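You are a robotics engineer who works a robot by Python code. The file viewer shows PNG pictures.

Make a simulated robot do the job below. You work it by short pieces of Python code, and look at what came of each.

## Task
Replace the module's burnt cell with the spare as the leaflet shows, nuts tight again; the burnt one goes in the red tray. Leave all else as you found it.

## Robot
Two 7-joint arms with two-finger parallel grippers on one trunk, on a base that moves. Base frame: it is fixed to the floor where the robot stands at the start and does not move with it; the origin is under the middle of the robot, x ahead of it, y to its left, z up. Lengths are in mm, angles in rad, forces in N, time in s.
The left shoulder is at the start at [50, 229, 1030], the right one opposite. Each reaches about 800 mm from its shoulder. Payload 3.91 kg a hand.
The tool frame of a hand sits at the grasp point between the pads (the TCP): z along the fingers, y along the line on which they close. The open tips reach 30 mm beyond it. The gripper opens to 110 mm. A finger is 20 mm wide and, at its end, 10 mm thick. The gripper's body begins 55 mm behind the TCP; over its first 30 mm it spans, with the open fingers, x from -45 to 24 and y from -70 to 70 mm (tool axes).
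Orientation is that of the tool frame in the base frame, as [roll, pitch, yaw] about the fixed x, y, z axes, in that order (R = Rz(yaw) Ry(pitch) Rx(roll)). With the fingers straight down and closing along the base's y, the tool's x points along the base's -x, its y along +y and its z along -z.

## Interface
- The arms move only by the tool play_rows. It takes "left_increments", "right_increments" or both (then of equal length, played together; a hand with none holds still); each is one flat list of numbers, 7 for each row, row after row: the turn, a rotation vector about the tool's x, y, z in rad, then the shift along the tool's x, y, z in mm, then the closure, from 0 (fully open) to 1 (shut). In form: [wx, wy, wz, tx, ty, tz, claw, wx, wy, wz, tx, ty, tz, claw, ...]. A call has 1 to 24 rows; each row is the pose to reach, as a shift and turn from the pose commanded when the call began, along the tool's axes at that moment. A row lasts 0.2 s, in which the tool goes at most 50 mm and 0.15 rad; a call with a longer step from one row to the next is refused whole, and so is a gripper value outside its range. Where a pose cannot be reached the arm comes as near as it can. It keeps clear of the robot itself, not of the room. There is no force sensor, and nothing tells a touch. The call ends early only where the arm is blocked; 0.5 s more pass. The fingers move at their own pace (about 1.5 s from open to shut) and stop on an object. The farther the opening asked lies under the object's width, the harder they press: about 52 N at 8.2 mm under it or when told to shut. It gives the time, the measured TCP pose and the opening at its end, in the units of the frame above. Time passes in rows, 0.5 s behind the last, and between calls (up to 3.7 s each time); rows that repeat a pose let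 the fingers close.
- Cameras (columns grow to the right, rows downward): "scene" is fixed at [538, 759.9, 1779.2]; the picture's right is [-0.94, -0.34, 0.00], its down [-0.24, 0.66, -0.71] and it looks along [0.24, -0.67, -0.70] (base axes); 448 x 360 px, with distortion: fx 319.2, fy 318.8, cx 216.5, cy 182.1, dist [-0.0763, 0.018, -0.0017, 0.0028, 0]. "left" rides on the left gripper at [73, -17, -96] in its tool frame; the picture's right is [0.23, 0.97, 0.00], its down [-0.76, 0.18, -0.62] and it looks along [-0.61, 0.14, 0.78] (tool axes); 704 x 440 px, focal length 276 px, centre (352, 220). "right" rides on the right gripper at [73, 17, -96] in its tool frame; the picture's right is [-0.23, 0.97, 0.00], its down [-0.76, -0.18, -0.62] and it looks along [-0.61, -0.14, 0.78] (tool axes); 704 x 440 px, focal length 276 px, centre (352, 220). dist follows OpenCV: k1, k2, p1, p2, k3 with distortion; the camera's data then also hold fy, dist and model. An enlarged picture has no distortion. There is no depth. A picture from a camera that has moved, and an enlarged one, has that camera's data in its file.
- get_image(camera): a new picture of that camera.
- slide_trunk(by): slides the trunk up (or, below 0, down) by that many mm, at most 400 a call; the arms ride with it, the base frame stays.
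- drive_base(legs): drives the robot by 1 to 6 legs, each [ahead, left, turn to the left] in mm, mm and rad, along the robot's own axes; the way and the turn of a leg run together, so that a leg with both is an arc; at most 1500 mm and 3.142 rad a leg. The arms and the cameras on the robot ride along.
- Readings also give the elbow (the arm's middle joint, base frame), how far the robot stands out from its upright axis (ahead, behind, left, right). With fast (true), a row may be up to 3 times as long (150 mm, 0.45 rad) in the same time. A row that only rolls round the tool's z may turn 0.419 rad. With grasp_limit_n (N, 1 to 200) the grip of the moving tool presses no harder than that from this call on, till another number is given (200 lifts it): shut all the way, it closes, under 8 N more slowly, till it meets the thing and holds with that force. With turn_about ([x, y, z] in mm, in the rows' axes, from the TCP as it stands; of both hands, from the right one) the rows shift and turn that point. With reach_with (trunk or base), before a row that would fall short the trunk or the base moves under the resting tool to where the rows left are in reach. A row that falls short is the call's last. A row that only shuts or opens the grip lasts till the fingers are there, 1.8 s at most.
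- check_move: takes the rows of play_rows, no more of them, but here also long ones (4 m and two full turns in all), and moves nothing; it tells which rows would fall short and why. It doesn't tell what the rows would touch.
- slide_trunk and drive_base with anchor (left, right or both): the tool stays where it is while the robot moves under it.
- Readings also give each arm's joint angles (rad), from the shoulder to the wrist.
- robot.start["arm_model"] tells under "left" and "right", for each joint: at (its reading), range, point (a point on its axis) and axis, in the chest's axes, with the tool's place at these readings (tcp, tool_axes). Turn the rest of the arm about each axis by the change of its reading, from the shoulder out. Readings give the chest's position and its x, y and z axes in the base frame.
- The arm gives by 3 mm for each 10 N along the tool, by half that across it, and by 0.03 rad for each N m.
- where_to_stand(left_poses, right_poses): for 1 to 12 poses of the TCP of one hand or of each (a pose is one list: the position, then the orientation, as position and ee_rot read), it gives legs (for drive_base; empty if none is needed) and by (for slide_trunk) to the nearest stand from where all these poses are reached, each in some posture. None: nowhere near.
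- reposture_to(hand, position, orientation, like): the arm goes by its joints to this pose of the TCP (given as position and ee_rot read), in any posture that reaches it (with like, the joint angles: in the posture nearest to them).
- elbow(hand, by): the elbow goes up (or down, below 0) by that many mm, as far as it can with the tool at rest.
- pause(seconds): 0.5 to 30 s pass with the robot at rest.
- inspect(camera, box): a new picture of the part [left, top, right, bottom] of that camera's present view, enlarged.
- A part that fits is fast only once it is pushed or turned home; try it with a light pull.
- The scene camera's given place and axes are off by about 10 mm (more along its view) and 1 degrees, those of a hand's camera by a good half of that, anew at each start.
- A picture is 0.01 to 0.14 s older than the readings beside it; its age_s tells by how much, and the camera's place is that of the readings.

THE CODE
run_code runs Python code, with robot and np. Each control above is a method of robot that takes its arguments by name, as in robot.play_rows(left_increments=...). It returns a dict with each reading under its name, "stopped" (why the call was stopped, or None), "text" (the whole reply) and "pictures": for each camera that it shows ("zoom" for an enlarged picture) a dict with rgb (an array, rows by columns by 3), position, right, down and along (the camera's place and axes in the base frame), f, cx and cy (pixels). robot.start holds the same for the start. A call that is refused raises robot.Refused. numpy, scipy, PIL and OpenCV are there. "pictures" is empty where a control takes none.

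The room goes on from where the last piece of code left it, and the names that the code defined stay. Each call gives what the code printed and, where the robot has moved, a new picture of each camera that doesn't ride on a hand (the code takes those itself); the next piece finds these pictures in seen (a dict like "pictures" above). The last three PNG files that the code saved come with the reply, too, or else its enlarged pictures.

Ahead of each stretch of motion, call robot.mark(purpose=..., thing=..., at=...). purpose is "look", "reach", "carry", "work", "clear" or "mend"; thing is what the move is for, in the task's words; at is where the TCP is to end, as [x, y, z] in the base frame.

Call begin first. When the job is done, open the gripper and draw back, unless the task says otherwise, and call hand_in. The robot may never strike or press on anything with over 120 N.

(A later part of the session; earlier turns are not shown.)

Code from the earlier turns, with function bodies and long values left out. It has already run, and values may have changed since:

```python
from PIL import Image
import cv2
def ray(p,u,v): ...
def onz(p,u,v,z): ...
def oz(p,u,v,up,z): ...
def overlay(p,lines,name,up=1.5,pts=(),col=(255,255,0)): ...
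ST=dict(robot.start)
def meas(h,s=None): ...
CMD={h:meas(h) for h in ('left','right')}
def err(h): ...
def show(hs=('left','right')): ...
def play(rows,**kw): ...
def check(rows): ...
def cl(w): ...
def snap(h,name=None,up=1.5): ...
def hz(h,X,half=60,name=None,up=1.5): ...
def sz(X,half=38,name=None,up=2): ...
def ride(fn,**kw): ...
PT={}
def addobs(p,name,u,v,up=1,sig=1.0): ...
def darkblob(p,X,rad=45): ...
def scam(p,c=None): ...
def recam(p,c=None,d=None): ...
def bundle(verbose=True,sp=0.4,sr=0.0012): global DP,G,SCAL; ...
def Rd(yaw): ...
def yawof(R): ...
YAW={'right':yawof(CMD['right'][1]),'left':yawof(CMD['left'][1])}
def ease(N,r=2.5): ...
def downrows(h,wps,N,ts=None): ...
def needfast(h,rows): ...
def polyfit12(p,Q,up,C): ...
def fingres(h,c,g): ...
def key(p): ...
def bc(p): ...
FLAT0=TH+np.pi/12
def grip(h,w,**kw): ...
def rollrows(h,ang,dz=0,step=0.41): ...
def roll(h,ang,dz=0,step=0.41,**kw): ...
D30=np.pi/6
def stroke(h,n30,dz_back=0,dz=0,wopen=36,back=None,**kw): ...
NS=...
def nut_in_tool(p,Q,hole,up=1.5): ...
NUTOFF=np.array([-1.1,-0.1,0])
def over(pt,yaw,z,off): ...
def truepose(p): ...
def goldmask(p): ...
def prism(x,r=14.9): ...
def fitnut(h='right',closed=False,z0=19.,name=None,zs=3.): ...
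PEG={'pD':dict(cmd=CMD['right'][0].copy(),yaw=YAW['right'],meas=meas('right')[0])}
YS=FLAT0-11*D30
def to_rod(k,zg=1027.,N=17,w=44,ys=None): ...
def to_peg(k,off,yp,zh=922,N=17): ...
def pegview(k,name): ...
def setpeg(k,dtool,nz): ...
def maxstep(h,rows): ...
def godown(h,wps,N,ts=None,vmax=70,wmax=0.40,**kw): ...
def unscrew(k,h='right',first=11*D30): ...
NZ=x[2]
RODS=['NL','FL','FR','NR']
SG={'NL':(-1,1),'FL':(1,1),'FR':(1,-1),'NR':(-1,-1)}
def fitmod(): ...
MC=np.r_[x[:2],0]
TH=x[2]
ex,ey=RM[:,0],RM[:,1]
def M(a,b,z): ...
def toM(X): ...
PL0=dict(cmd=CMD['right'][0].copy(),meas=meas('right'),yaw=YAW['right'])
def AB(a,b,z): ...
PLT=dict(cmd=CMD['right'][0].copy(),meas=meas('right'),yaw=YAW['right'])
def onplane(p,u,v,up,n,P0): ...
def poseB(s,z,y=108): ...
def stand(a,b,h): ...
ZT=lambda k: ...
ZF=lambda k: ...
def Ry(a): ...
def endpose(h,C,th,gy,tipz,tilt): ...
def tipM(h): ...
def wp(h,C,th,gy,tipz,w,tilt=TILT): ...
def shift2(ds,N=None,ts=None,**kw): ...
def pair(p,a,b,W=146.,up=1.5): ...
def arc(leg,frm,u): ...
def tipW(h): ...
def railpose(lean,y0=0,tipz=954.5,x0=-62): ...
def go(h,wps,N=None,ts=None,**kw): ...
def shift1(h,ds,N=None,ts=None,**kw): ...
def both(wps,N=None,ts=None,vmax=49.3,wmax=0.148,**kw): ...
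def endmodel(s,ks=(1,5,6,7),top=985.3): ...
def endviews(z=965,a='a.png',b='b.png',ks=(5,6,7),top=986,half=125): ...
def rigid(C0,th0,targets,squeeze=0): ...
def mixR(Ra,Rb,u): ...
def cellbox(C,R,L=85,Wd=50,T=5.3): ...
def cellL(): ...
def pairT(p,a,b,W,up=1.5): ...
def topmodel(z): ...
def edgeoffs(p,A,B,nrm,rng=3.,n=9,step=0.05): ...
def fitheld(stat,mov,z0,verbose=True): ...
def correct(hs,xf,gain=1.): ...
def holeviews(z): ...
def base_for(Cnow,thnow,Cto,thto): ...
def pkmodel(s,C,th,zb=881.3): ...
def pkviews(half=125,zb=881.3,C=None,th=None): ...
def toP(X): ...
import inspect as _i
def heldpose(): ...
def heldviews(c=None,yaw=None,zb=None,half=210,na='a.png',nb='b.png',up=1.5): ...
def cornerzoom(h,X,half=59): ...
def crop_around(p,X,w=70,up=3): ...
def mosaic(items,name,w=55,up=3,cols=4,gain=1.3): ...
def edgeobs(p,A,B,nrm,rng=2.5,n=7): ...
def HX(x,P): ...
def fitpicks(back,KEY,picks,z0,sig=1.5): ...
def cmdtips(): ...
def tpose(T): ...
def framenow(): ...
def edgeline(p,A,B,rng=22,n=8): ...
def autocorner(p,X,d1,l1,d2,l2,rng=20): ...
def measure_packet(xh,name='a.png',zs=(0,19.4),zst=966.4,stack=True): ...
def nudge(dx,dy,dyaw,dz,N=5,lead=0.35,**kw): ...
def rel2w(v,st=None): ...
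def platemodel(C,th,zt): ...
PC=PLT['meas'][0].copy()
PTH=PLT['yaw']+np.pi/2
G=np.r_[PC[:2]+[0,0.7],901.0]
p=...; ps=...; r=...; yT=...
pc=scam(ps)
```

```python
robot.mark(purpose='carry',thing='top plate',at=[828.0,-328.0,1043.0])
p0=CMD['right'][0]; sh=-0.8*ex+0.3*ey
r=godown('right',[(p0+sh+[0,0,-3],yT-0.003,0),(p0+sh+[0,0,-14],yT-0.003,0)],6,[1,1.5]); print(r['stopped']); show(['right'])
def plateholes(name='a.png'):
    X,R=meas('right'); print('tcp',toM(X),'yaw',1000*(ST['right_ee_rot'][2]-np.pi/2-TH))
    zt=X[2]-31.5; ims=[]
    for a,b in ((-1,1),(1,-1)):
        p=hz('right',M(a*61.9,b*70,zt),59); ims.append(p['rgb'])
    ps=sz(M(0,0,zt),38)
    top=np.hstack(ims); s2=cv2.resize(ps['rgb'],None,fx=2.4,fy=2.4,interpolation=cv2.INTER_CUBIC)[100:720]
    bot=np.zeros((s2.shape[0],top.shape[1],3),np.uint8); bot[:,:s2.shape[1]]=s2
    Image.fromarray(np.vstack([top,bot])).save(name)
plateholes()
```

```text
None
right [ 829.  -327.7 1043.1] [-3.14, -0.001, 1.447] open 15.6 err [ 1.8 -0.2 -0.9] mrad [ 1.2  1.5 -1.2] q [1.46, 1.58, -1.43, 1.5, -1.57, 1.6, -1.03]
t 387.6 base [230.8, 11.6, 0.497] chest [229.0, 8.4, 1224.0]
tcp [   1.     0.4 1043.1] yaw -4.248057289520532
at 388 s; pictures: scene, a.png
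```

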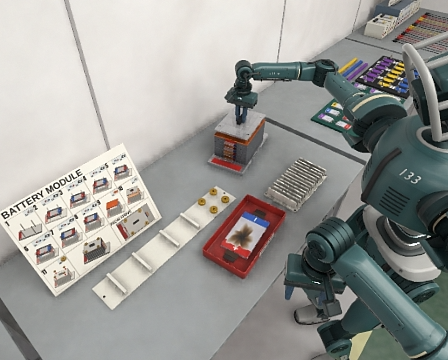

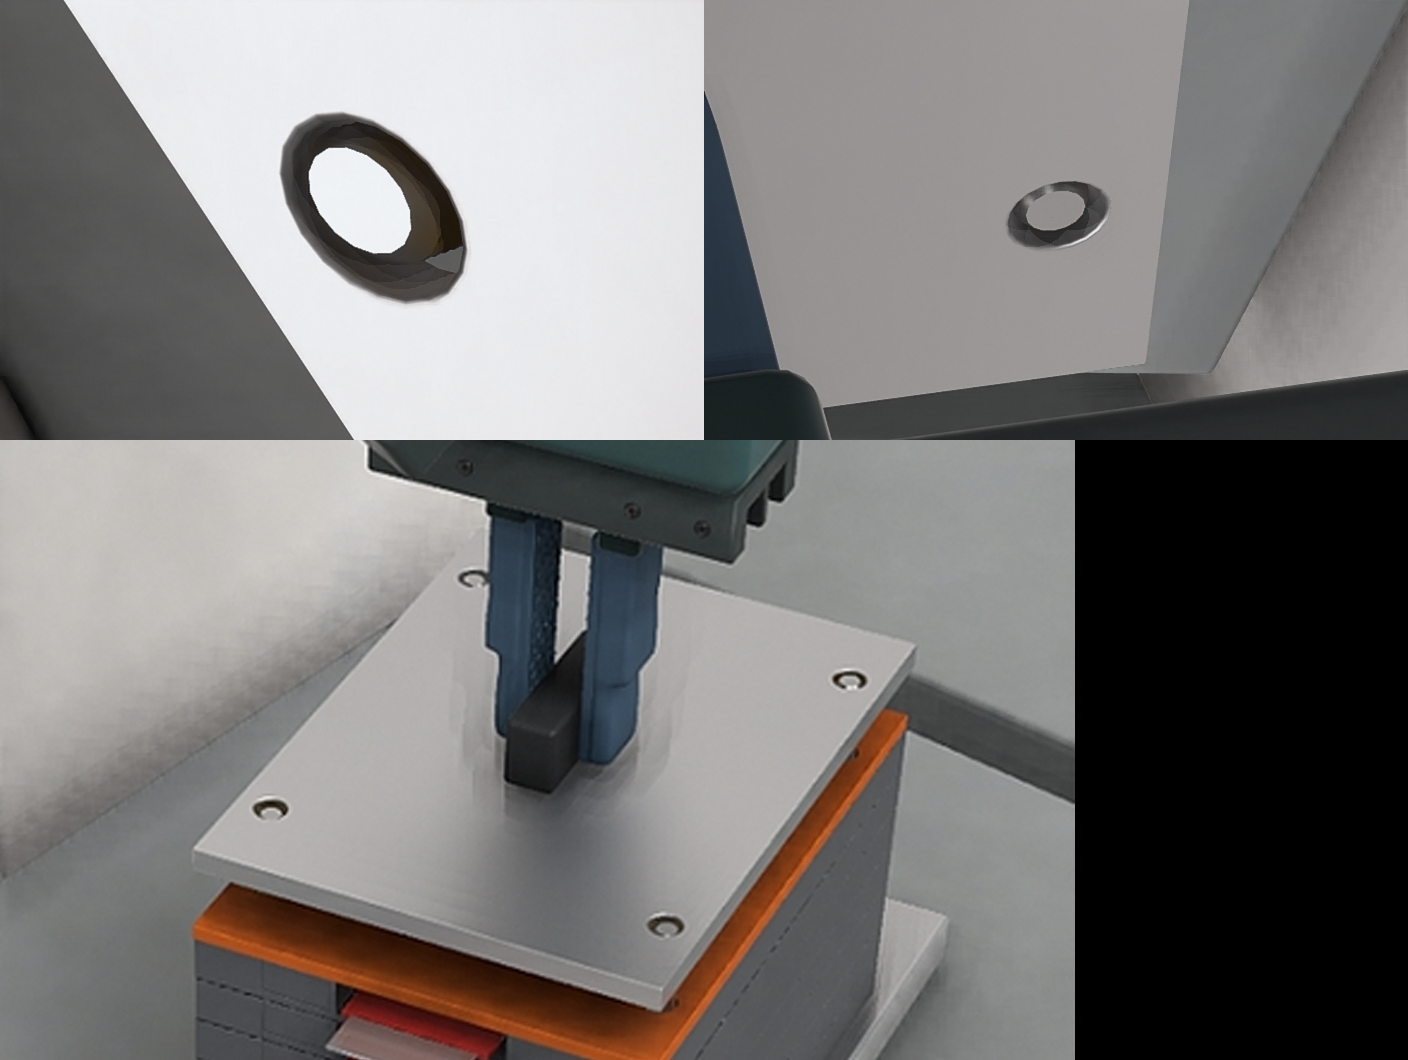

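```python
robot.mark(purpose='carry',thing='top plate',at=[828.0,-328.0,1025.5])
p0=CMD['right'][0]; sh=-0.6*ex-0.1*ey
r=godown('right',[(p0+sh+[0,0,-4],yT-0.001,0),(np.r_[(p0+sh)[:2],1030],yT-0.001,0)],5,[1,1.5]); print(r['stopped']); show(['right'])
if not r['stopped'] and err('right')[0][2]<1.5:
    r=godown('right',[(np.r_[(p0+sh)[:2],1024.5],yT-0.001,0)],3); print(r['stopped']); show(['right'])
plateholes()
```

```text
None
right [ 826.7 -328.3 1033.1] [3.118, 0.002, 1.445] open 15.6 err [ 0.1 -0.7  3.1] mrad [ -4.9 -23.2  -5.2] q [1.44, 1.59, -1.44, 1.52, -1.58, 1.55, -1.01]
t 388.9 base [230.8, 11.6, 0.497] chest [227.9, 9.4, 1223.7]
tcp [  -1.2   -0.5 1033.1] yaw -6.248057289520534
at 389 s; pictures: scene, a.png
```

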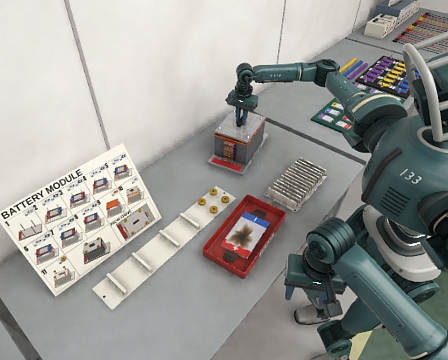

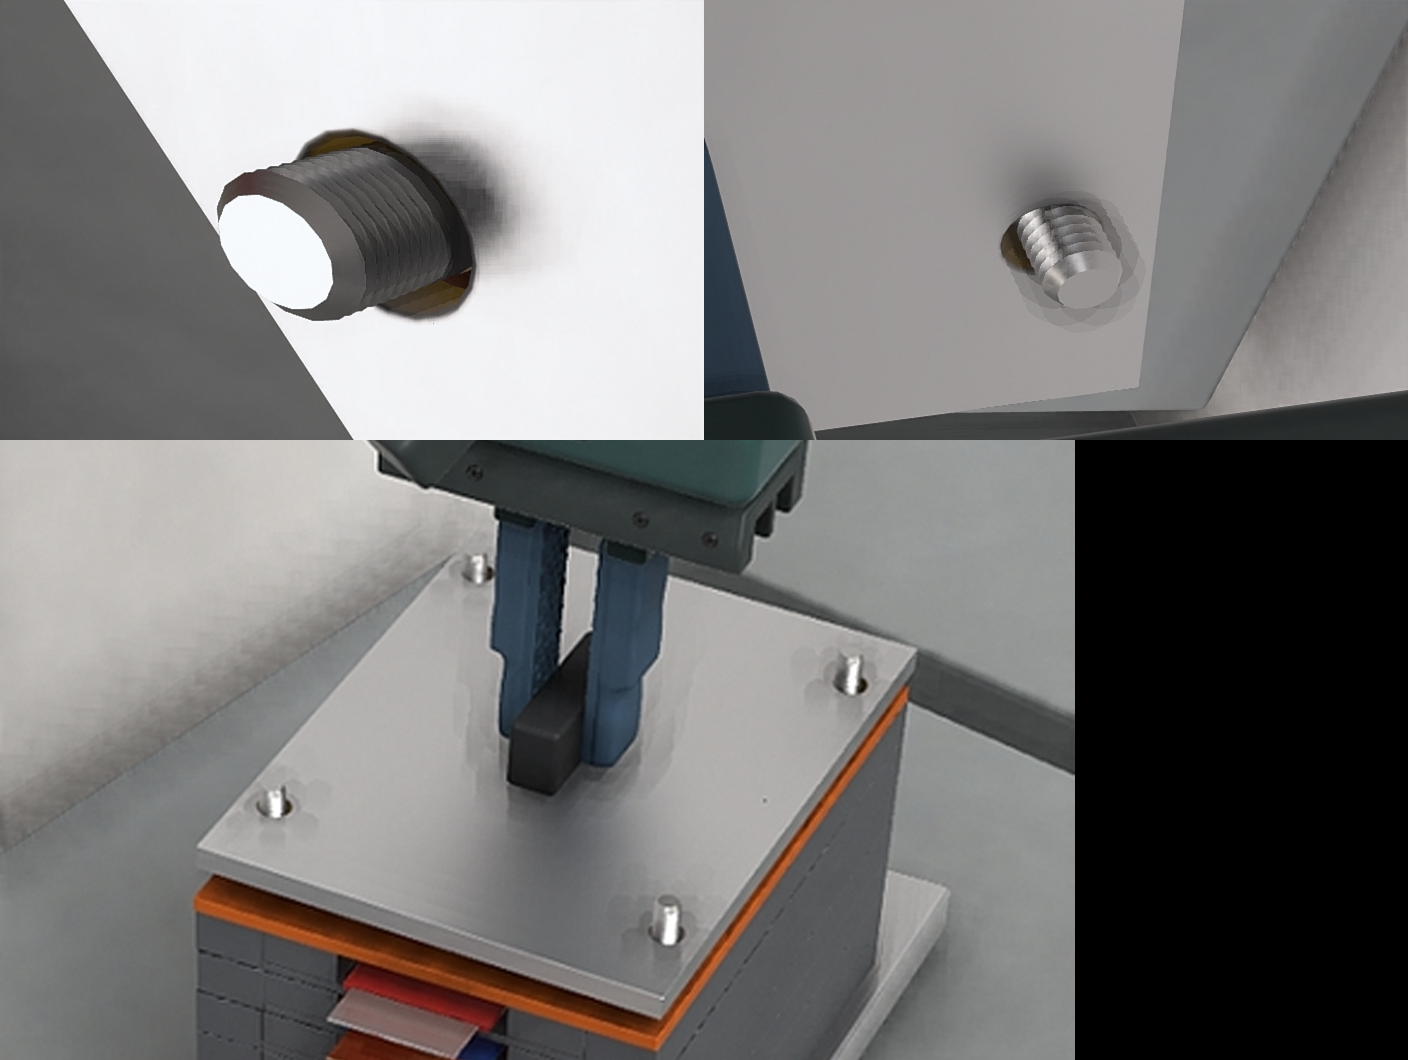

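```python
robot.mark(purpose='carry',thing='top plate',at=[828.0,-328.0,1025.5])
p0=CMD['right'][0]; sh=1.3*ex+0.3*ey
r=godown('right',[(p0+sh+[0,0,0.5],yT+0.003,0)],3); print(r['stopped']); show(['right'])
if not r['stopped'] and err('right')[0][2]<1.2 and np.abs(err('right')[1][:2]).max()<0.012:
    r=godown('right',[(np.r_[(p0+sh)[:2],1024.5],yT+0.003,0)],3); print(r['stopped']); show(['right'])
plateholes()
```

```text
None
right [ 826.7 -328.3 1033. ] [3.116, 0.002, 1.445] open 15.6 err [-1.2 -0.9  2.5] mrad [ -5.1 -25.2  -9.2] q [1.44, 1.6, -1.44, 1.52, -1.58, 1.55, -1.01]
t 389.6 base [230.8, 11.6, 0.497] chest [227.8, 9.5, 1223.6]
tcp [  -1.2   -0.5 1033. ] yaw -6.248057289520534
at 390 s; pictures: scene, a.png
```

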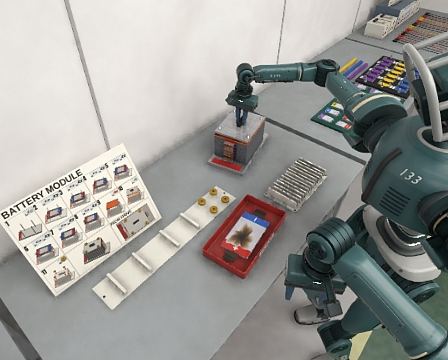

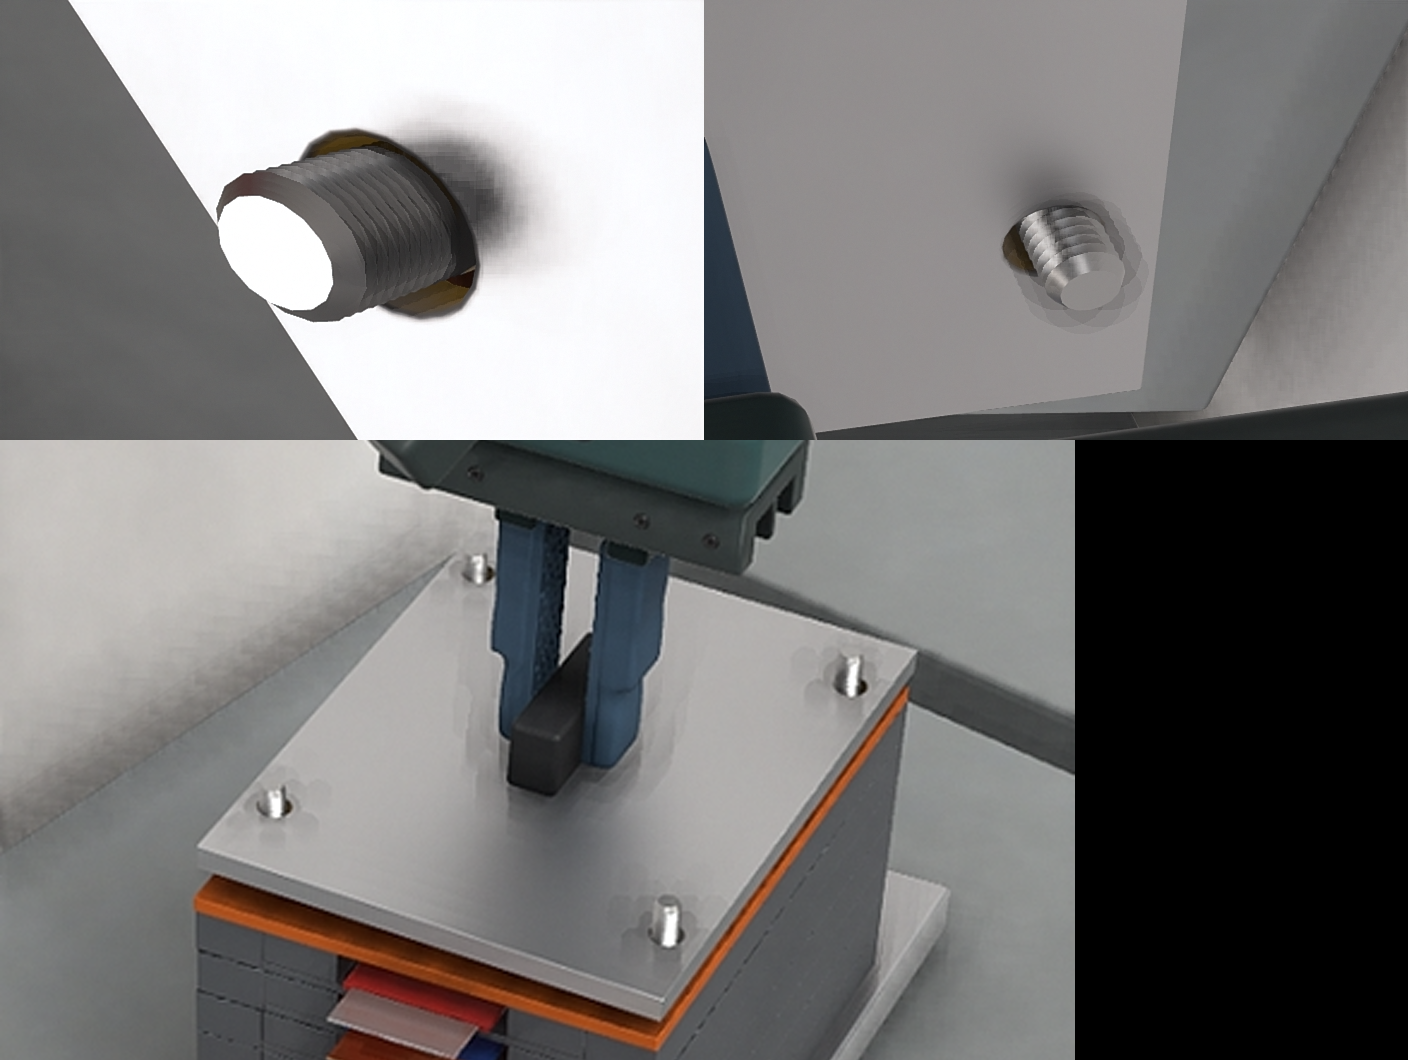

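```python
X,R=meas('right'); zt=X[2]-31.5
pN=hz('right',M(-61.9,70,zt),59); pF=hz('right',M(61.9,-70,zt),59)
def onplate(p,u,v):
    o_,d=ray(p,u,v); P0=X+R@[0,0,31.5]; n=R[:,2]
    return o_+d*((P0-o_)@n)/(d@n)
print('NL hole',toM(onplate(pN,390,224)),'rod',toM(onz(pN,276,252,1011.5)))
print('FR hole',toM(onplate(pF,1054-704,238)),'rod',toM(onz(pF,1093-704,288,1011.5)))
t=np.linspace(0,2*np.pi,37)
for p,hole,rod,n in ((pN,onplate(pN,390,224),onz(pN,276,252,1011.5),'a.png'),(pF,onplate(pF,350,238),onz(pF,389,288,1011.5),'b.png')):
    ring=lambda c,r:c+r*np.c_[np.cos(t),np.sin(t),0*t]
    overlay(p,[ring(hole,5.2),ring(rod,3),ring(np.r_[rod[:2],hole[2]],4)],n,col=(0,255,255))
```

```text
NL hole [-60.8  69.3 999.8] rod [ -60.9   69.6 1011.5]
FR hole [  61.1  -70.7 1003.2] rod [  61.9  -69.5 1011.5]
at 390 s; pictures: a.png, b.png
```

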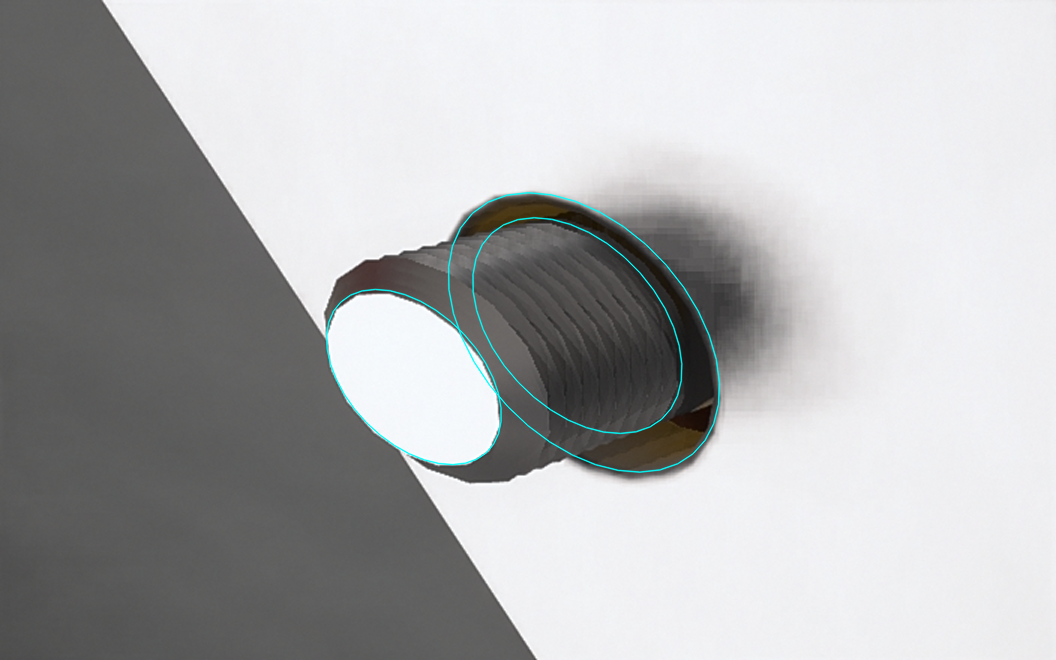

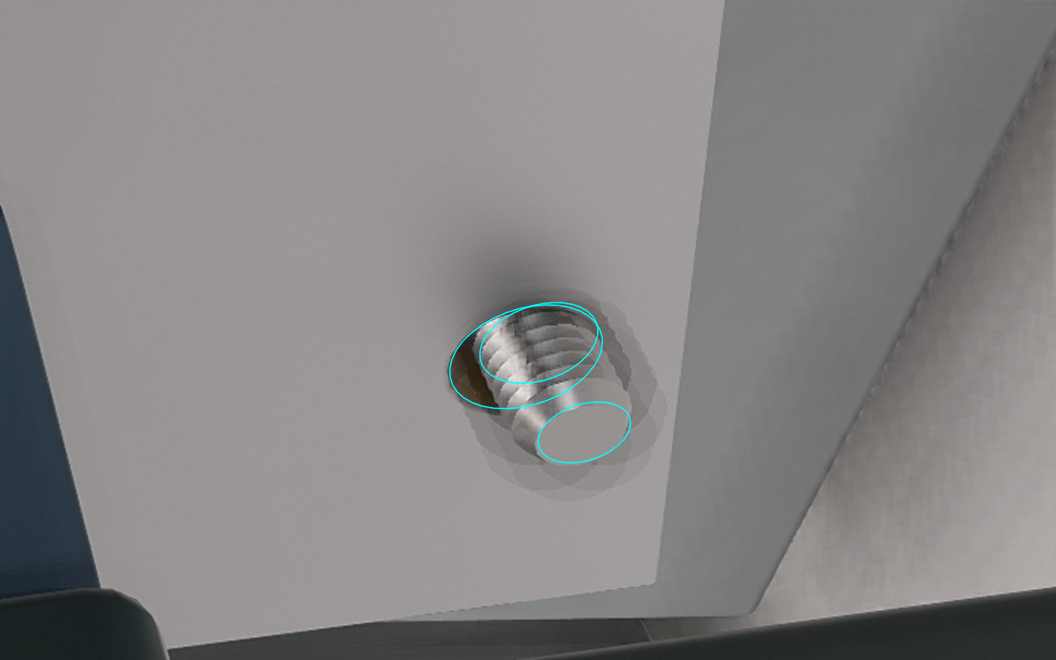

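```python
robot.mark(purpose='carry',thing='top plate',at=[828.0,-328.0,1025.5])
p0=CMD['right'][0]; sh=-0.2*ex+0.9*ey
r=godown('right',[(p0+sh+[0,0,2.5],yT+0.010,0)],3); print(r['stopped']); show(['right'])
plateholes()
```

```text
None
right [ 827.1 -328.  1033.6] [-3.141, 0.001, 1.46] open 15.6 err [-0.7 -1.5  0.6] mrad [-0.9  0.7 -1.2] q [1.44, 1.58, -1.44, 1.51, -1.57, 1.57, -1.03]
t 391.1 base [230.8, 11.6, 0.497] chest [228.4, 8.2, 1223.4]
tcp [  -0.8   -0.2 1033.6] yaw 8.75194271047937
at 391 s; pictures: scene, a.png
```

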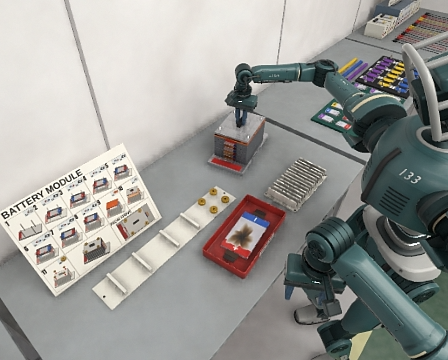

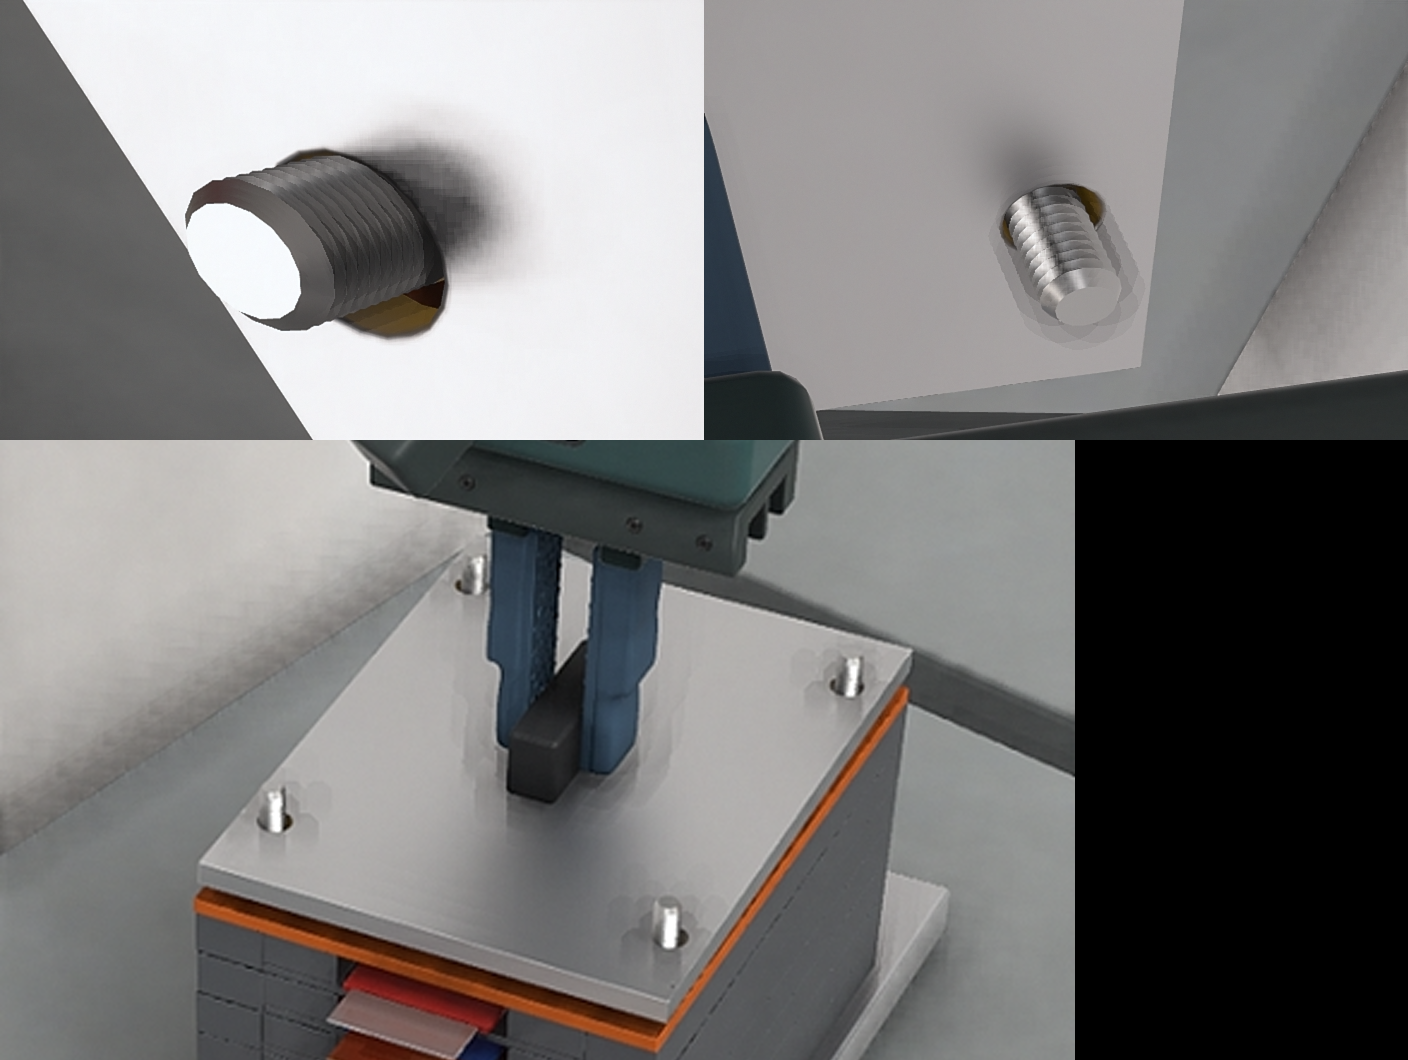

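```python
robot.mark(purpose='carry',thing='top plate',at=[828.0,-328.0,1026.0])
p0=CMD['right'][0]
r=godown('right',[(np.r_[(p0-0.4*ey)[:2],1025.2],yT+0.004,0)],4); print(r['stopped']); show(['right'])
plateholes()
```

```text
None
right [ 827.9 -327.5 1027.6] [-3.14, 0.002, 1.458] open 15.6 err [ 0.1 -0.6  2.4] mrad [-1.8  1.8  2.8] q [1.43, 1.58, -1.45, 1.5, -1.57, 1.55, -1.04]
t 392.2 base [230.8, 11.6, 0.497] chest [227.9, 8.5, 1223.6]
tcp [  -0.1    0.4 1027.6] yaw 6.751942710479367
at 392 s; pictures: scene, a.png
```

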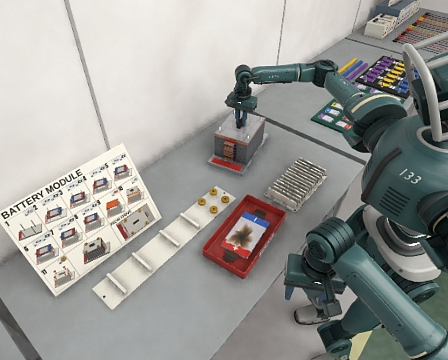

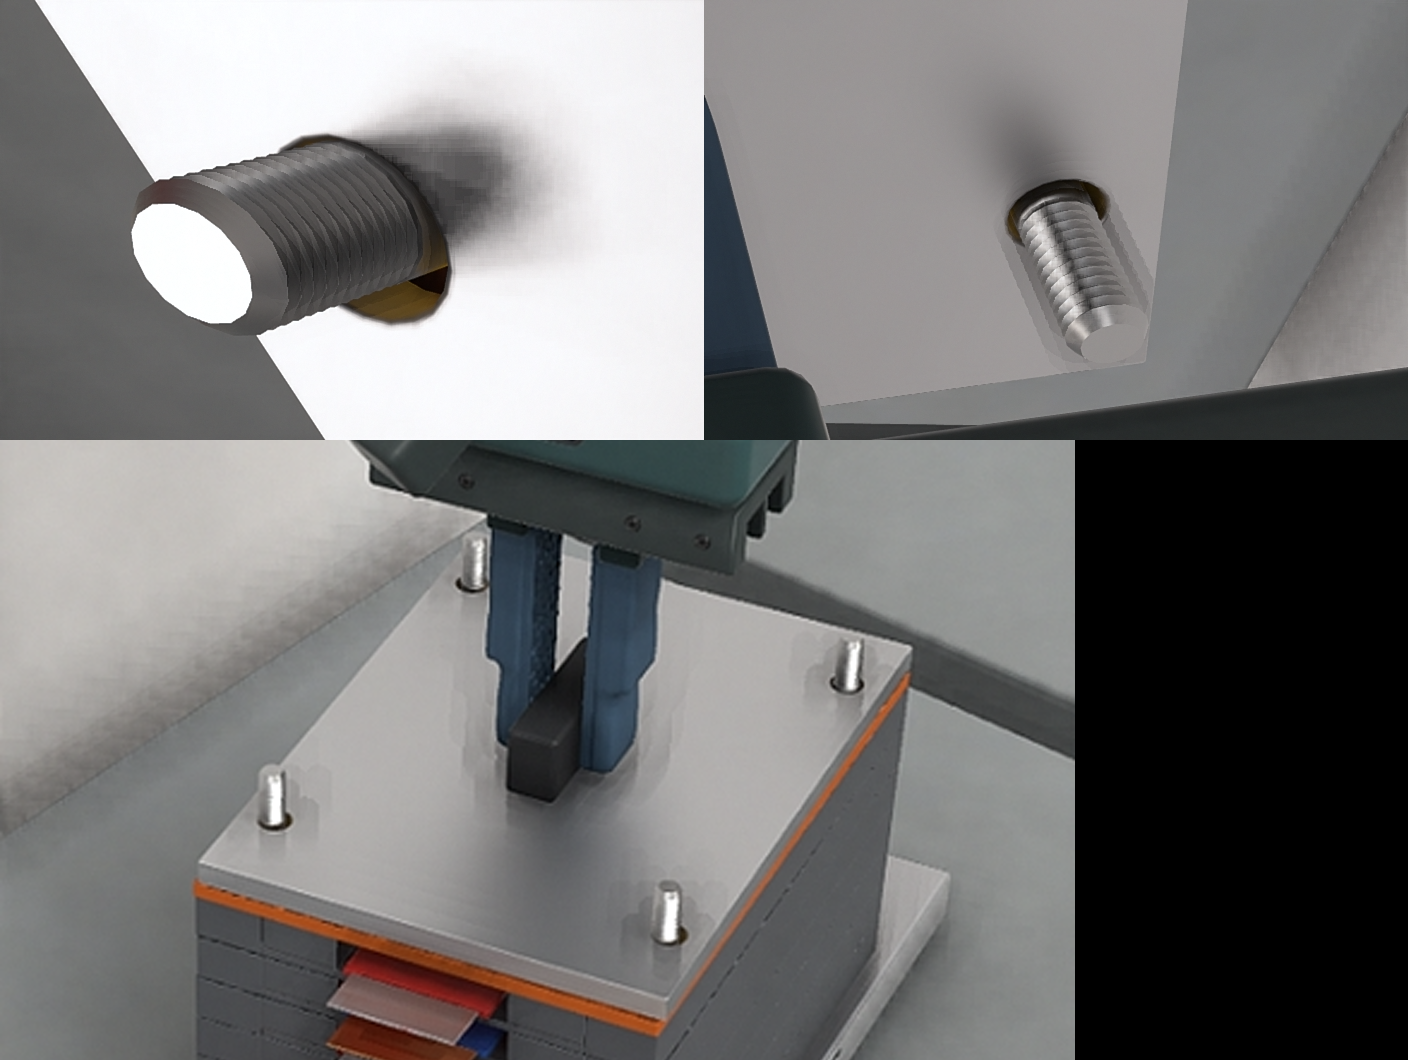

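```python
pN=hz('right',M(-61.9,70,996),59); pF=hz('right',M(61.9,-70,996),59)
Image.fromarray(np.vstack([np.hstack([PL0['NL']['rgb'],PL0['FR']['rgb']]),np.hstack([pN['rgb'],pF['rgb']])])).save('a.png')
for k,v in PEG.items(): print(k,{kk:(vv if not isinstance(vv,(dict,tuple)) else '..') for kk,vv in v.items()})
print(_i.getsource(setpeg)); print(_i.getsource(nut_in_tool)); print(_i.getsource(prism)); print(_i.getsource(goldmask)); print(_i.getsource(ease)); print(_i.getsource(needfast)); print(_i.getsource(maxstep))
print({k:np.round(v,1).tolist() for k,v in PT.items()})
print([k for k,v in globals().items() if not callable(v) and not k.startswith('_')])
```

```text
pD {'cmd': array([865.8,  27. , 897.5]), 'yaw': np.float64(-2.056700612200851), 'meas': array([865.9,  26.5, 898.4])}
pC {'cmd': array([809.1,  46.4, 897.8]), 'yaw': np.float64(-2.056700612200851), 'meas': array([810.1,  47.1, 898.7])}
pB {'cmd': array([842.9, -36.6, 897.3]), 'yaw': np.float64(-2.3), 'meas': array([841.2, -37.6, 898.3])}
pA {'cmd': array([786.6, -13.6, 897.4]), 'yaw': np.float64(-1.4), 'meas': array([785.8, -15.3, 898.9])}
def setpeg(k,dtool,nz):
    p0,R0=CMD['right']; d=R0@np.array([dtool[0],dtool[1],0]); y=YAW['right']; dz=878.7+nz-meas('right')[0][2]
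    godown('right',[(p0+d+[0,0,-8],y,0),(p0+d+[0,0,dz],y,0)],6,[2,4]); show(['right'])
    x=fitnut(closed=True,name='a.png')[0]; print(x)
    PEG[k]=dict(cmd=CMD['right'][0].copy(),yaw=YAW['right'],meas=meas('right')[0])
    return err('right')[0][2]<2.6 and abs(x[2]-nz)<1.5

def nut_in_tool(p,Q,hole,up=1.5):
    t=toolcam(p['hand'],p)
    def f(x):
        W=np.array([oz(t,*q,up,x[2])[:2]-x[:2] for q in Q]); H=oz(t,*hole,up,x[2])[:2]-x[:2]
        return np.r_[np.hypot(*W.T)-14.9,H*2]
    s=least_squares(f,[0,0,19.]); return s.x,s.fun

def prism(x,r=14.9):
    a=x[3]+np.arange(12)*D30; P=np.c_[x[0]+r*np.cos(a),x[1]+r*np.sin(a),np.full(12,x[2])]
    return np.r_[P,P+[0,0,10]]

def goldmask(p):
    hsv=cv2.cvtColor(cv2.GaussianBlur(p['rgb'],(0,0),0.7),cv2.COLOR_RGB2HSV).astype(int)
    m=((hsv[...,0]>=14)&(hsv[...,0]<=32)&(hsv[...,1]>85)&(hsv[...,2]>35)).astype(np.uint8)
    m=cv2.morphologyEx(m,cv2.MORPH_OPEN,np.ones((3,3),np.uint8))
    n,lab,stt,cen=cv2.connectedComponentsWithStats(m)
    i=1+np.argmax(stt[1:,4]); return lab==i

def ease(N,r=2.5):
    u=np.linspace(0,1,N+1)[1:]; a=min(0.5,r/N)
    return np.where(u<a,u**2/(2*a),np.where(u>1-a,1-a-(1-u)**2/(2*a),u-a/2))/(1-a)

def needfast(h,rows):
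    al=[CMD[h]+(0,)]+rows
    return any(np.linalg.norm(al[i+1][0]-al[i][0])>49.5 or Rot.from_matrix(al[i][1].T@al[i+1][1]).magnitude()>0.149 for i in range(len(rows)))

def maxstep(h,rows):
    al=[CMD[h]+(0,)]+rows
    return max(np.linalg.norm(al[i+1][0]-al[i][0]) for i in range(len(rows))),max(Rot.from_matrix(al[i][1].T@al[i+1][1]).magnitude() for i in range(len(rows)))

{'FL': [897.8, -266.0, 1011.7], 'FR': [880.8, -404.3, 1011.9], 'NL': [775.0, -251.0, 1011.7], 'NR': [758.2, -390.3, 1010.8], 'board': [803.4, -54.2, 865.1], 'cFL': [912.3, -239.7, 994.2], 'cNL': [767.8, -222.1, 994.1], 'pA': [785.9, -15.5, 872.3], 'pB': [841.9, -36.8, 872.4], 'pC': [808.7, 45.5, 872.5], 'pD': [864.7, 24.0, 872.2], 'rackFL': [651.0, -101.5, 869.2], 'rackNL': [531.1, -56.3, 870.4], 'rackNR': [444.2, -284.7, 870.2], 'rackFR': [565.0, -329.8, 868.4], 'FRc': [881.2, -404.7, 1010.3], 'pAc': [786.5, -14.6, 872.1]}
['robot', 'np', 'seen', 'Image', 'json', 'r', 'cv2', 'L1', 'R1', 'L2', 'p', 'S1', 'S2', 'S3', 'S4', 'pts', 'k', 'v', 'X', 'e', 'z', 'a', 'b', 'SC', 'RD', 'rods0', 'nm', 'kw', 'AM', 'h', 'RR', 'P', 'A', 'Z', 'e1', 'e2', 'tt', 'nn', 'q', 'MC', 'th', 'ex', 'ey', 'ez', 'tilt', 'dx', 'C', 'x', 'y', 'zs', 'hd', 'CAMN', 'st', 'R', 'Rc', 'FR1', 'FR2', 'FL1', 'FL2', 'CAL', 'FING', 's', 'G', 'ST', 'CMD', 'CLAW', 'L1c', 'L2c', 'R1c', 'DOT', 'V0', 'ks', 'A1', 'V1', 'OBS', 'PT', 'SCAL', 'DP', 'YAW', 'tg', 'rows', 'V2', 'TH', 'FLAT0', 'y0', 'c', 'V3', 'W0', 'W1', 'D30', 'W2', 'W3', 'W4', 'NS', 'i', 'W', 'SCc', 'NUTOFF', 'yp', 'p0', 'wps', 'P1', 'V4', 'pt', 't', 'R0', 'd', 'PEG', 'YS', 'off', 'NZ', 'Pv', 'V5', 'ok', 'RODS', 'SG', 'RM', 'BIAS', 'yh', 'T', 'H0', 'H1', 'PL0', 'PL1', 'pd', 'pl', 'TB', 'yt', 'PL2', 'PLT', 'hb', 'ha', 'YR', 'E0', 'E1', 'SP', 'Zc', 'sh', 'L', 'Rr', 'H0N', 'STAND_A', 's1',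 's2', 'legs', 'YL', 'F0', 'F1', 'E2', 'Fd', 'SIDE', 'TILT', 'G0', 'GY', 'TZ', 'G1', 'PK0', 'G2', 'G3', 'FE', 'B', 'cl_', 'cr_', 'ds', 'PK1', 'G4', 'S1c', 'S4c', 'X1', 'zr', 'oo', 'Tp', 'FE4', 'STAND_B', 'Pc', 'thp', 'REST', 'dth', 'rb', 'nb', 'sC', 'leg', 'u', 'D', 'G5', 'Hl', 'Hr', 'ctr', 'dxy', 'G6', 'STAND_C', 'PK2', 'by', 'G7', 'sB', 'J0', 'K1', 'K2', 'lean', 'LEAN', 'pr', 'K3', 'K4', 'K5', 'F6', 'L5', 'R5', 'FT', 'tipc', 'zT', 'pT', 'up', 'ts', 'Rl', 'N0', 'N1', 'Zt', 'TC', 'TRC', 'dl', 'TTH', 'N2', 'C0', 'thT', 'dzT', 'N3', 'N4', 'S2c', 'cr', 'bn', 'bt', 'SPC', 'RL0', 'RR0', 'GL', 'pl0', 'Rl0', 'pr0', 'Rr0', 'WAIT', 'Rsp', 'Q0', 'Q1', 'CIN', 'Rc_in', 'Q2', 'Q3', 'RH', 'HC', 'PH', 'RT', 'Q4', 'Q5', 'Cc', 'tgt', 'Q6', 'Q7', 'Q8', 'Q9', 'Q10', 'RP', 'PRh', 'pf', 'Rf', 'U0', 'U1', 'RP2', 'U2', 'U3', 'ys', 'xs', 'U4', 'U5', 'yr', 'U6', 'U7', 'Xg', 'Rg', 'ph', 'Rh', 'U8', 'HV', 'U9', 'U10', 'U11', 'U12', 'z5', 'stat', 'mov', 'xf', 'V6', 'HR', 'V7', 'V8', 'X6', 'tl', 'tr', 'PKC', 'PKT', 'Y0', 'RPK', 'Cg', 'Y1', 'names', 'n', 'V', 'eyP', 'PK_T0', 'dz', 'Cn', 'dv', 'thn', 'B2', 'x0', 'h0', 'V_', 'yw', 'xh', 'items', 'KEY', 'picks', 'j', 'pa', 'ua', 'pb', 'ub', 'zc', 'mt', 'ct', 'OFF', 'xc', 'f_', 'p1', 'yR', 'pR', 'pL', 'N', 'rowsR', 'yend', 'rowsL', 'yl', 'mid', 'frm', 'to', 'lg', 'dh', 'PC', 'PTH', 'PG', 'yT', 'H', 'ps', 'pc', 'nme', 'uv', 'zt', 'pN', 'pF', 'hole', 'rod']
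at 392 s; pictures: a.png
```

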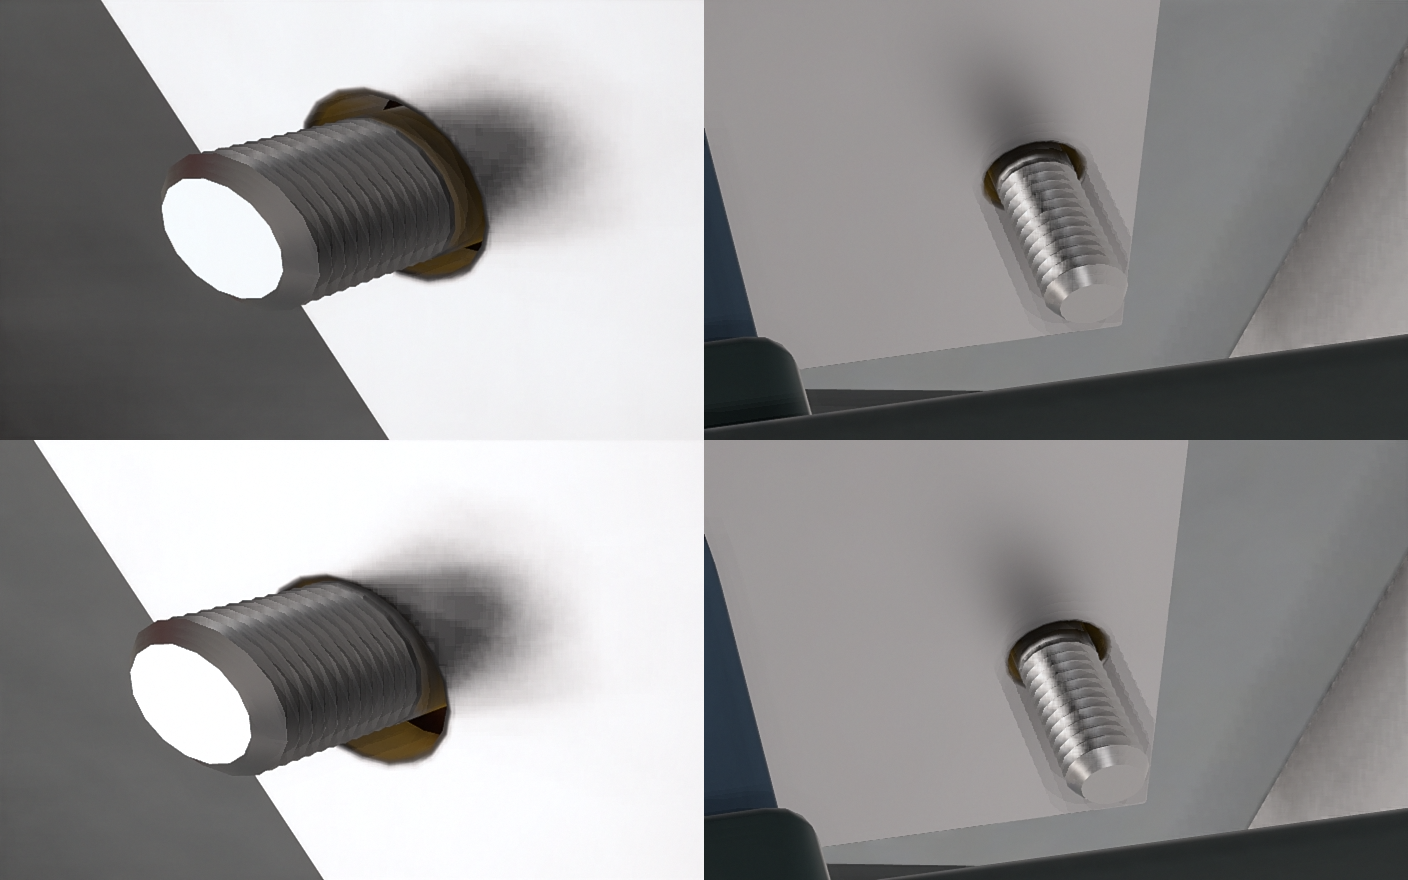

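```python
print(RODS, YS, NUTOFF, NZ, SG, FLAT0)
for nm_ in ('W0','W1','W2','W3','W4','V3','V4','V5','P1','Pv'):
    v=globals()[nm_]
    if isinstance(v,dict) and 'X' in v: print(nm_,v['X'],round(float(np.arctan2(-v['R'][1,0],-v['R'][0,0])),2))
    elif isinstance(v,dict): print(nm_,[ (k,np.round(w['X'])) for k,w in v.items() if isinstance(w,dict) and 'X' in w], list(v)[:8])
    else: print(nm_,type(v))
print(type(NS), NS if not isinstance(NS,(dict,list)) else len(NS))
```

```text
['NL', 'FL', 'FR', 'NR'] -5.616287143782138 [-1.1 -0.1  0. ] 19.758961918858862 {'NL': (-1, 1), 'FL': (1, 1), 'FR': (1, -1), 'NR': (-1, -1)} 0.1432993877991494
W0 [ 774.7 -252.2 1028.6] 1.19
W1 [ 772.8 -251.2 1029.4] 0.14
W2 [ 775.5 -250.9 1030.2] 0.15
W3 [ 773.4 -251.  1031.4] 0.14
W4 [ 773.5 -252.  1032.5] 0.14
V3 [('full', array([ 776., -250., 1032.])), ('NL', array([ 776., -250., 1032.])), ('FL', array([ 776., -250., 1032.])), ('rackFL', array([ 776., -250., 1032.])), ('pB', array([ 776., -250., 1032.]))] ['full', 'NL', 'FL', 'rackFL', 'pB']
V4 [('pA', array([865.,  23., 916.])), ('board', array([865.,  23., 916.])), ('pC', array([865.,  23., 916.])), ('pD', array([865.,  23., 916.]))] ['pA', 'board', 'pC', 'pD']
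V5 [ 756.6 -392.7 1027.6] 0.56
P1 [865.1  23.3 915.7] -2.05
Pv [785.3 -14.6 923.1] -1.4
<class 'int'> 5
at 392 s; pictures: none, as the robot has not moved
```

```python
def to_nut(k,yaw,N=17,w=42,zg=898.0,rise=32):
    p0=CMD['right'][0]; y=YAW['right']; dy=yaw-y; T=np.r_[NUTXY[k],zg]
    f=(-170-p0[1])/(T[1]-p0[1]); mid=p0+(T-p0)*f; mid[2]=1072
    wps=[(p0+[0,0,rise],y,w),(mid,y+0.42*dy,w),(T+[-2,-10,62],y+0.97*dy,w),(T+[0,0,18],yaw,w),(T,yaw,w)]
    return godown('right',wps,N,[2.2,max(2.5,np.linalg.norm(mid-p0)/42),5,1.7,1.5])
NUTXY={k:np.array(PT[k][:2])+[0.3,0.9] for k in ('pA','pB','pC','pD')}
robot.mark(purpose='clear',thing='top plate',at=[828.0,-328.0,1060.0])
p0,R0=CMD['right']
r=play({'right':[(p0+[0,0,2],R0,cl(38))]}); show(['right'])
robot.mark(purpose='reach',thing='first nut',at=[float(NUTXY['pD'][0]),float(NUTXY['pD'][1]),898.0])
r=to_nut('pD',PEG['pD']['yaw']+4*D30); print(r['stopped']); show(['right']); print(ST['right_elbow'])
x,rms,p=fitnut(name='a.png'); print(x,rms,np.rad2deg(x[3])%30)
```

```text
right [ 828.5 -327.5 1026.4] [-3.14, 0.002, 1.458] open 37.6 err [ 0.7 -0.6 -0.8] mrad [-1.8  1.8  2.8] q [1.43, 1.58, -1.45, 1.5, -1.57, 1.55, -1.04]
t 393.6 base [230.8, 11.6, 0.497] chest [229.8, 8.5, 1223.4]
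None
right [865.6  23.3 896.2] [3.141, -0.005, -3.103] open 41.9 err [ 0.6 -1.6 -1.8] mrad [0.4 5.  0.9] q [1.3, 0.67, -1.56, 1.12, -1.69, 1.34, -2.22]
t 397.3 base [230.8, 11.6, 0.497] chest [229.7, 8.5, 1223.9]
[682.0, -204.1, 1159.7]
[ 0.8  0.5 18.6  0.4] 1.3916264404072722 21.52552028348555
at 397 s; pictures: scene, a.png
```

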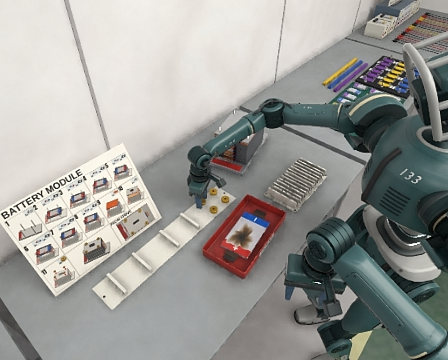

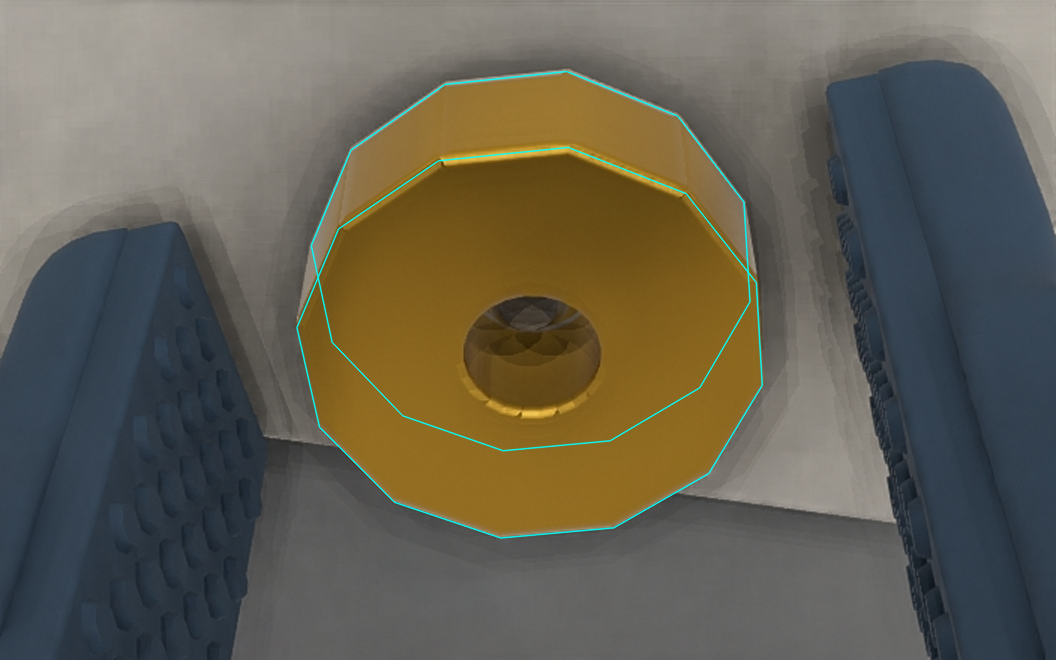

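```python
def pick_nut(x):
    p0,R0=CMD['right']; d=R0@np.array([np.clip(x[0],-3,3),np.clip(x[1],-3,3)*0.5,0])+[0,0,np.clip(19.5-x[2],-2,2)]
    r=play({'right':[(p0+d,R0,cl(38)),(p0+d,R0,1.0)]}); show(['right'])
    x,rms,p=fitnut(closed=True); print('held',x[:3],np.rad2deg(x[3])%30,rms); return x
def nut_to_rod(k,off,yaw,zh=1054,N=17):
    p0=CMD['right'][0]; y=YAW['right']; dy=yaw-y; T=over(M(SG[k][0]*61.9,SG[k][1]*70,0),yaw,zh,np.r_[off[:2],0])
    f=(-170-p0[1])/(T[1]-p0[1]); mid=p0+(T-p0)*f; mid[2]=1070
    wps=[(p0+[0,0,22],y,0),(p0+(T-p0)*[.06,.06,0]+[0,0,75],y+0.1*dy,0),(mid,y+0.7*dy,0),(T+[0,6,14],yaw,0),(T,yaw,0)]
    return godown('right',wps,N,[1.6,1.5,5,max(2,np.linalg.norm(T-mid)/42),1.5],vmax=49,wmax=0.14)
def rodview(k,name='b.png'):
    c=M(SG[k][0]*61.9,SG[k][1]*70,0); X,R=meas('right'); t=np.linspace(0,2*np.pi,37)
    ring=lambda z,r:c+np.c_[r*np.cos(t),r*np.sin(t),np.full(37,z)]
    p=hz('right',c+[0,0,1008],72); overlay(p,[ring(994,5.2),ring(996,4),ring(1011.5,3)],name,col=(0,255,255))
    print('rod in tool by readings',R.T@(c+[0,0,1011.5]-X)); return p
xn=pick_nut(x)
if 27<ST['right_opening']<31.5:
    robot.mark(purpose='carry',thing='first nut',at=[775.0,-251.0,1033.0])
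    r=nut_to_rod('NL',xn,0.14); print(r['stopped']); show(['right'])
    xn,rms,p=fitnut(closed=True,name='a.png'); print('held',xn[:3],np.rad2deg(xn[3])%30,rms)
    pv=rodview('NL')
```

```text
right [864.2  25.2 898.3] [3.141, -0.005, -3.103] open 28.7 err [ 0.1  0.1 -0.6] mrad [0.4 5.  0.9] q [1.31, 0.67, -1.56, 1.12, -1.69, 1.35, -2.21]
t 398.0 base [230.8, 11.6, 0.497] chest [229.8, 8.5, 1223.9]
held [ 0.1  0.1 19.2] 21.84222123648094 0.5269966427219605
None
right [ 775.2 -253.3 1052.7] [3.141, 0.0, -3.001] open 28.7 err [ 0.2 -2.2 -1.3] mrad [0.6 0.1 0.6] q [1.48, 1.61, -1.42, 1.83, -1.55, 1.62, -2.56]
t 401.7 base [230.8, 11.6, 0.497] chest [229.8, 8.5, 1223.9]
held [-0.1  0.1 19.5] 21.903560753194554 0.6838320900200476
rod in tool by readings [ 0.   2.3 41.2]
at 402 s; pictures: scene, a.png, b.png
```

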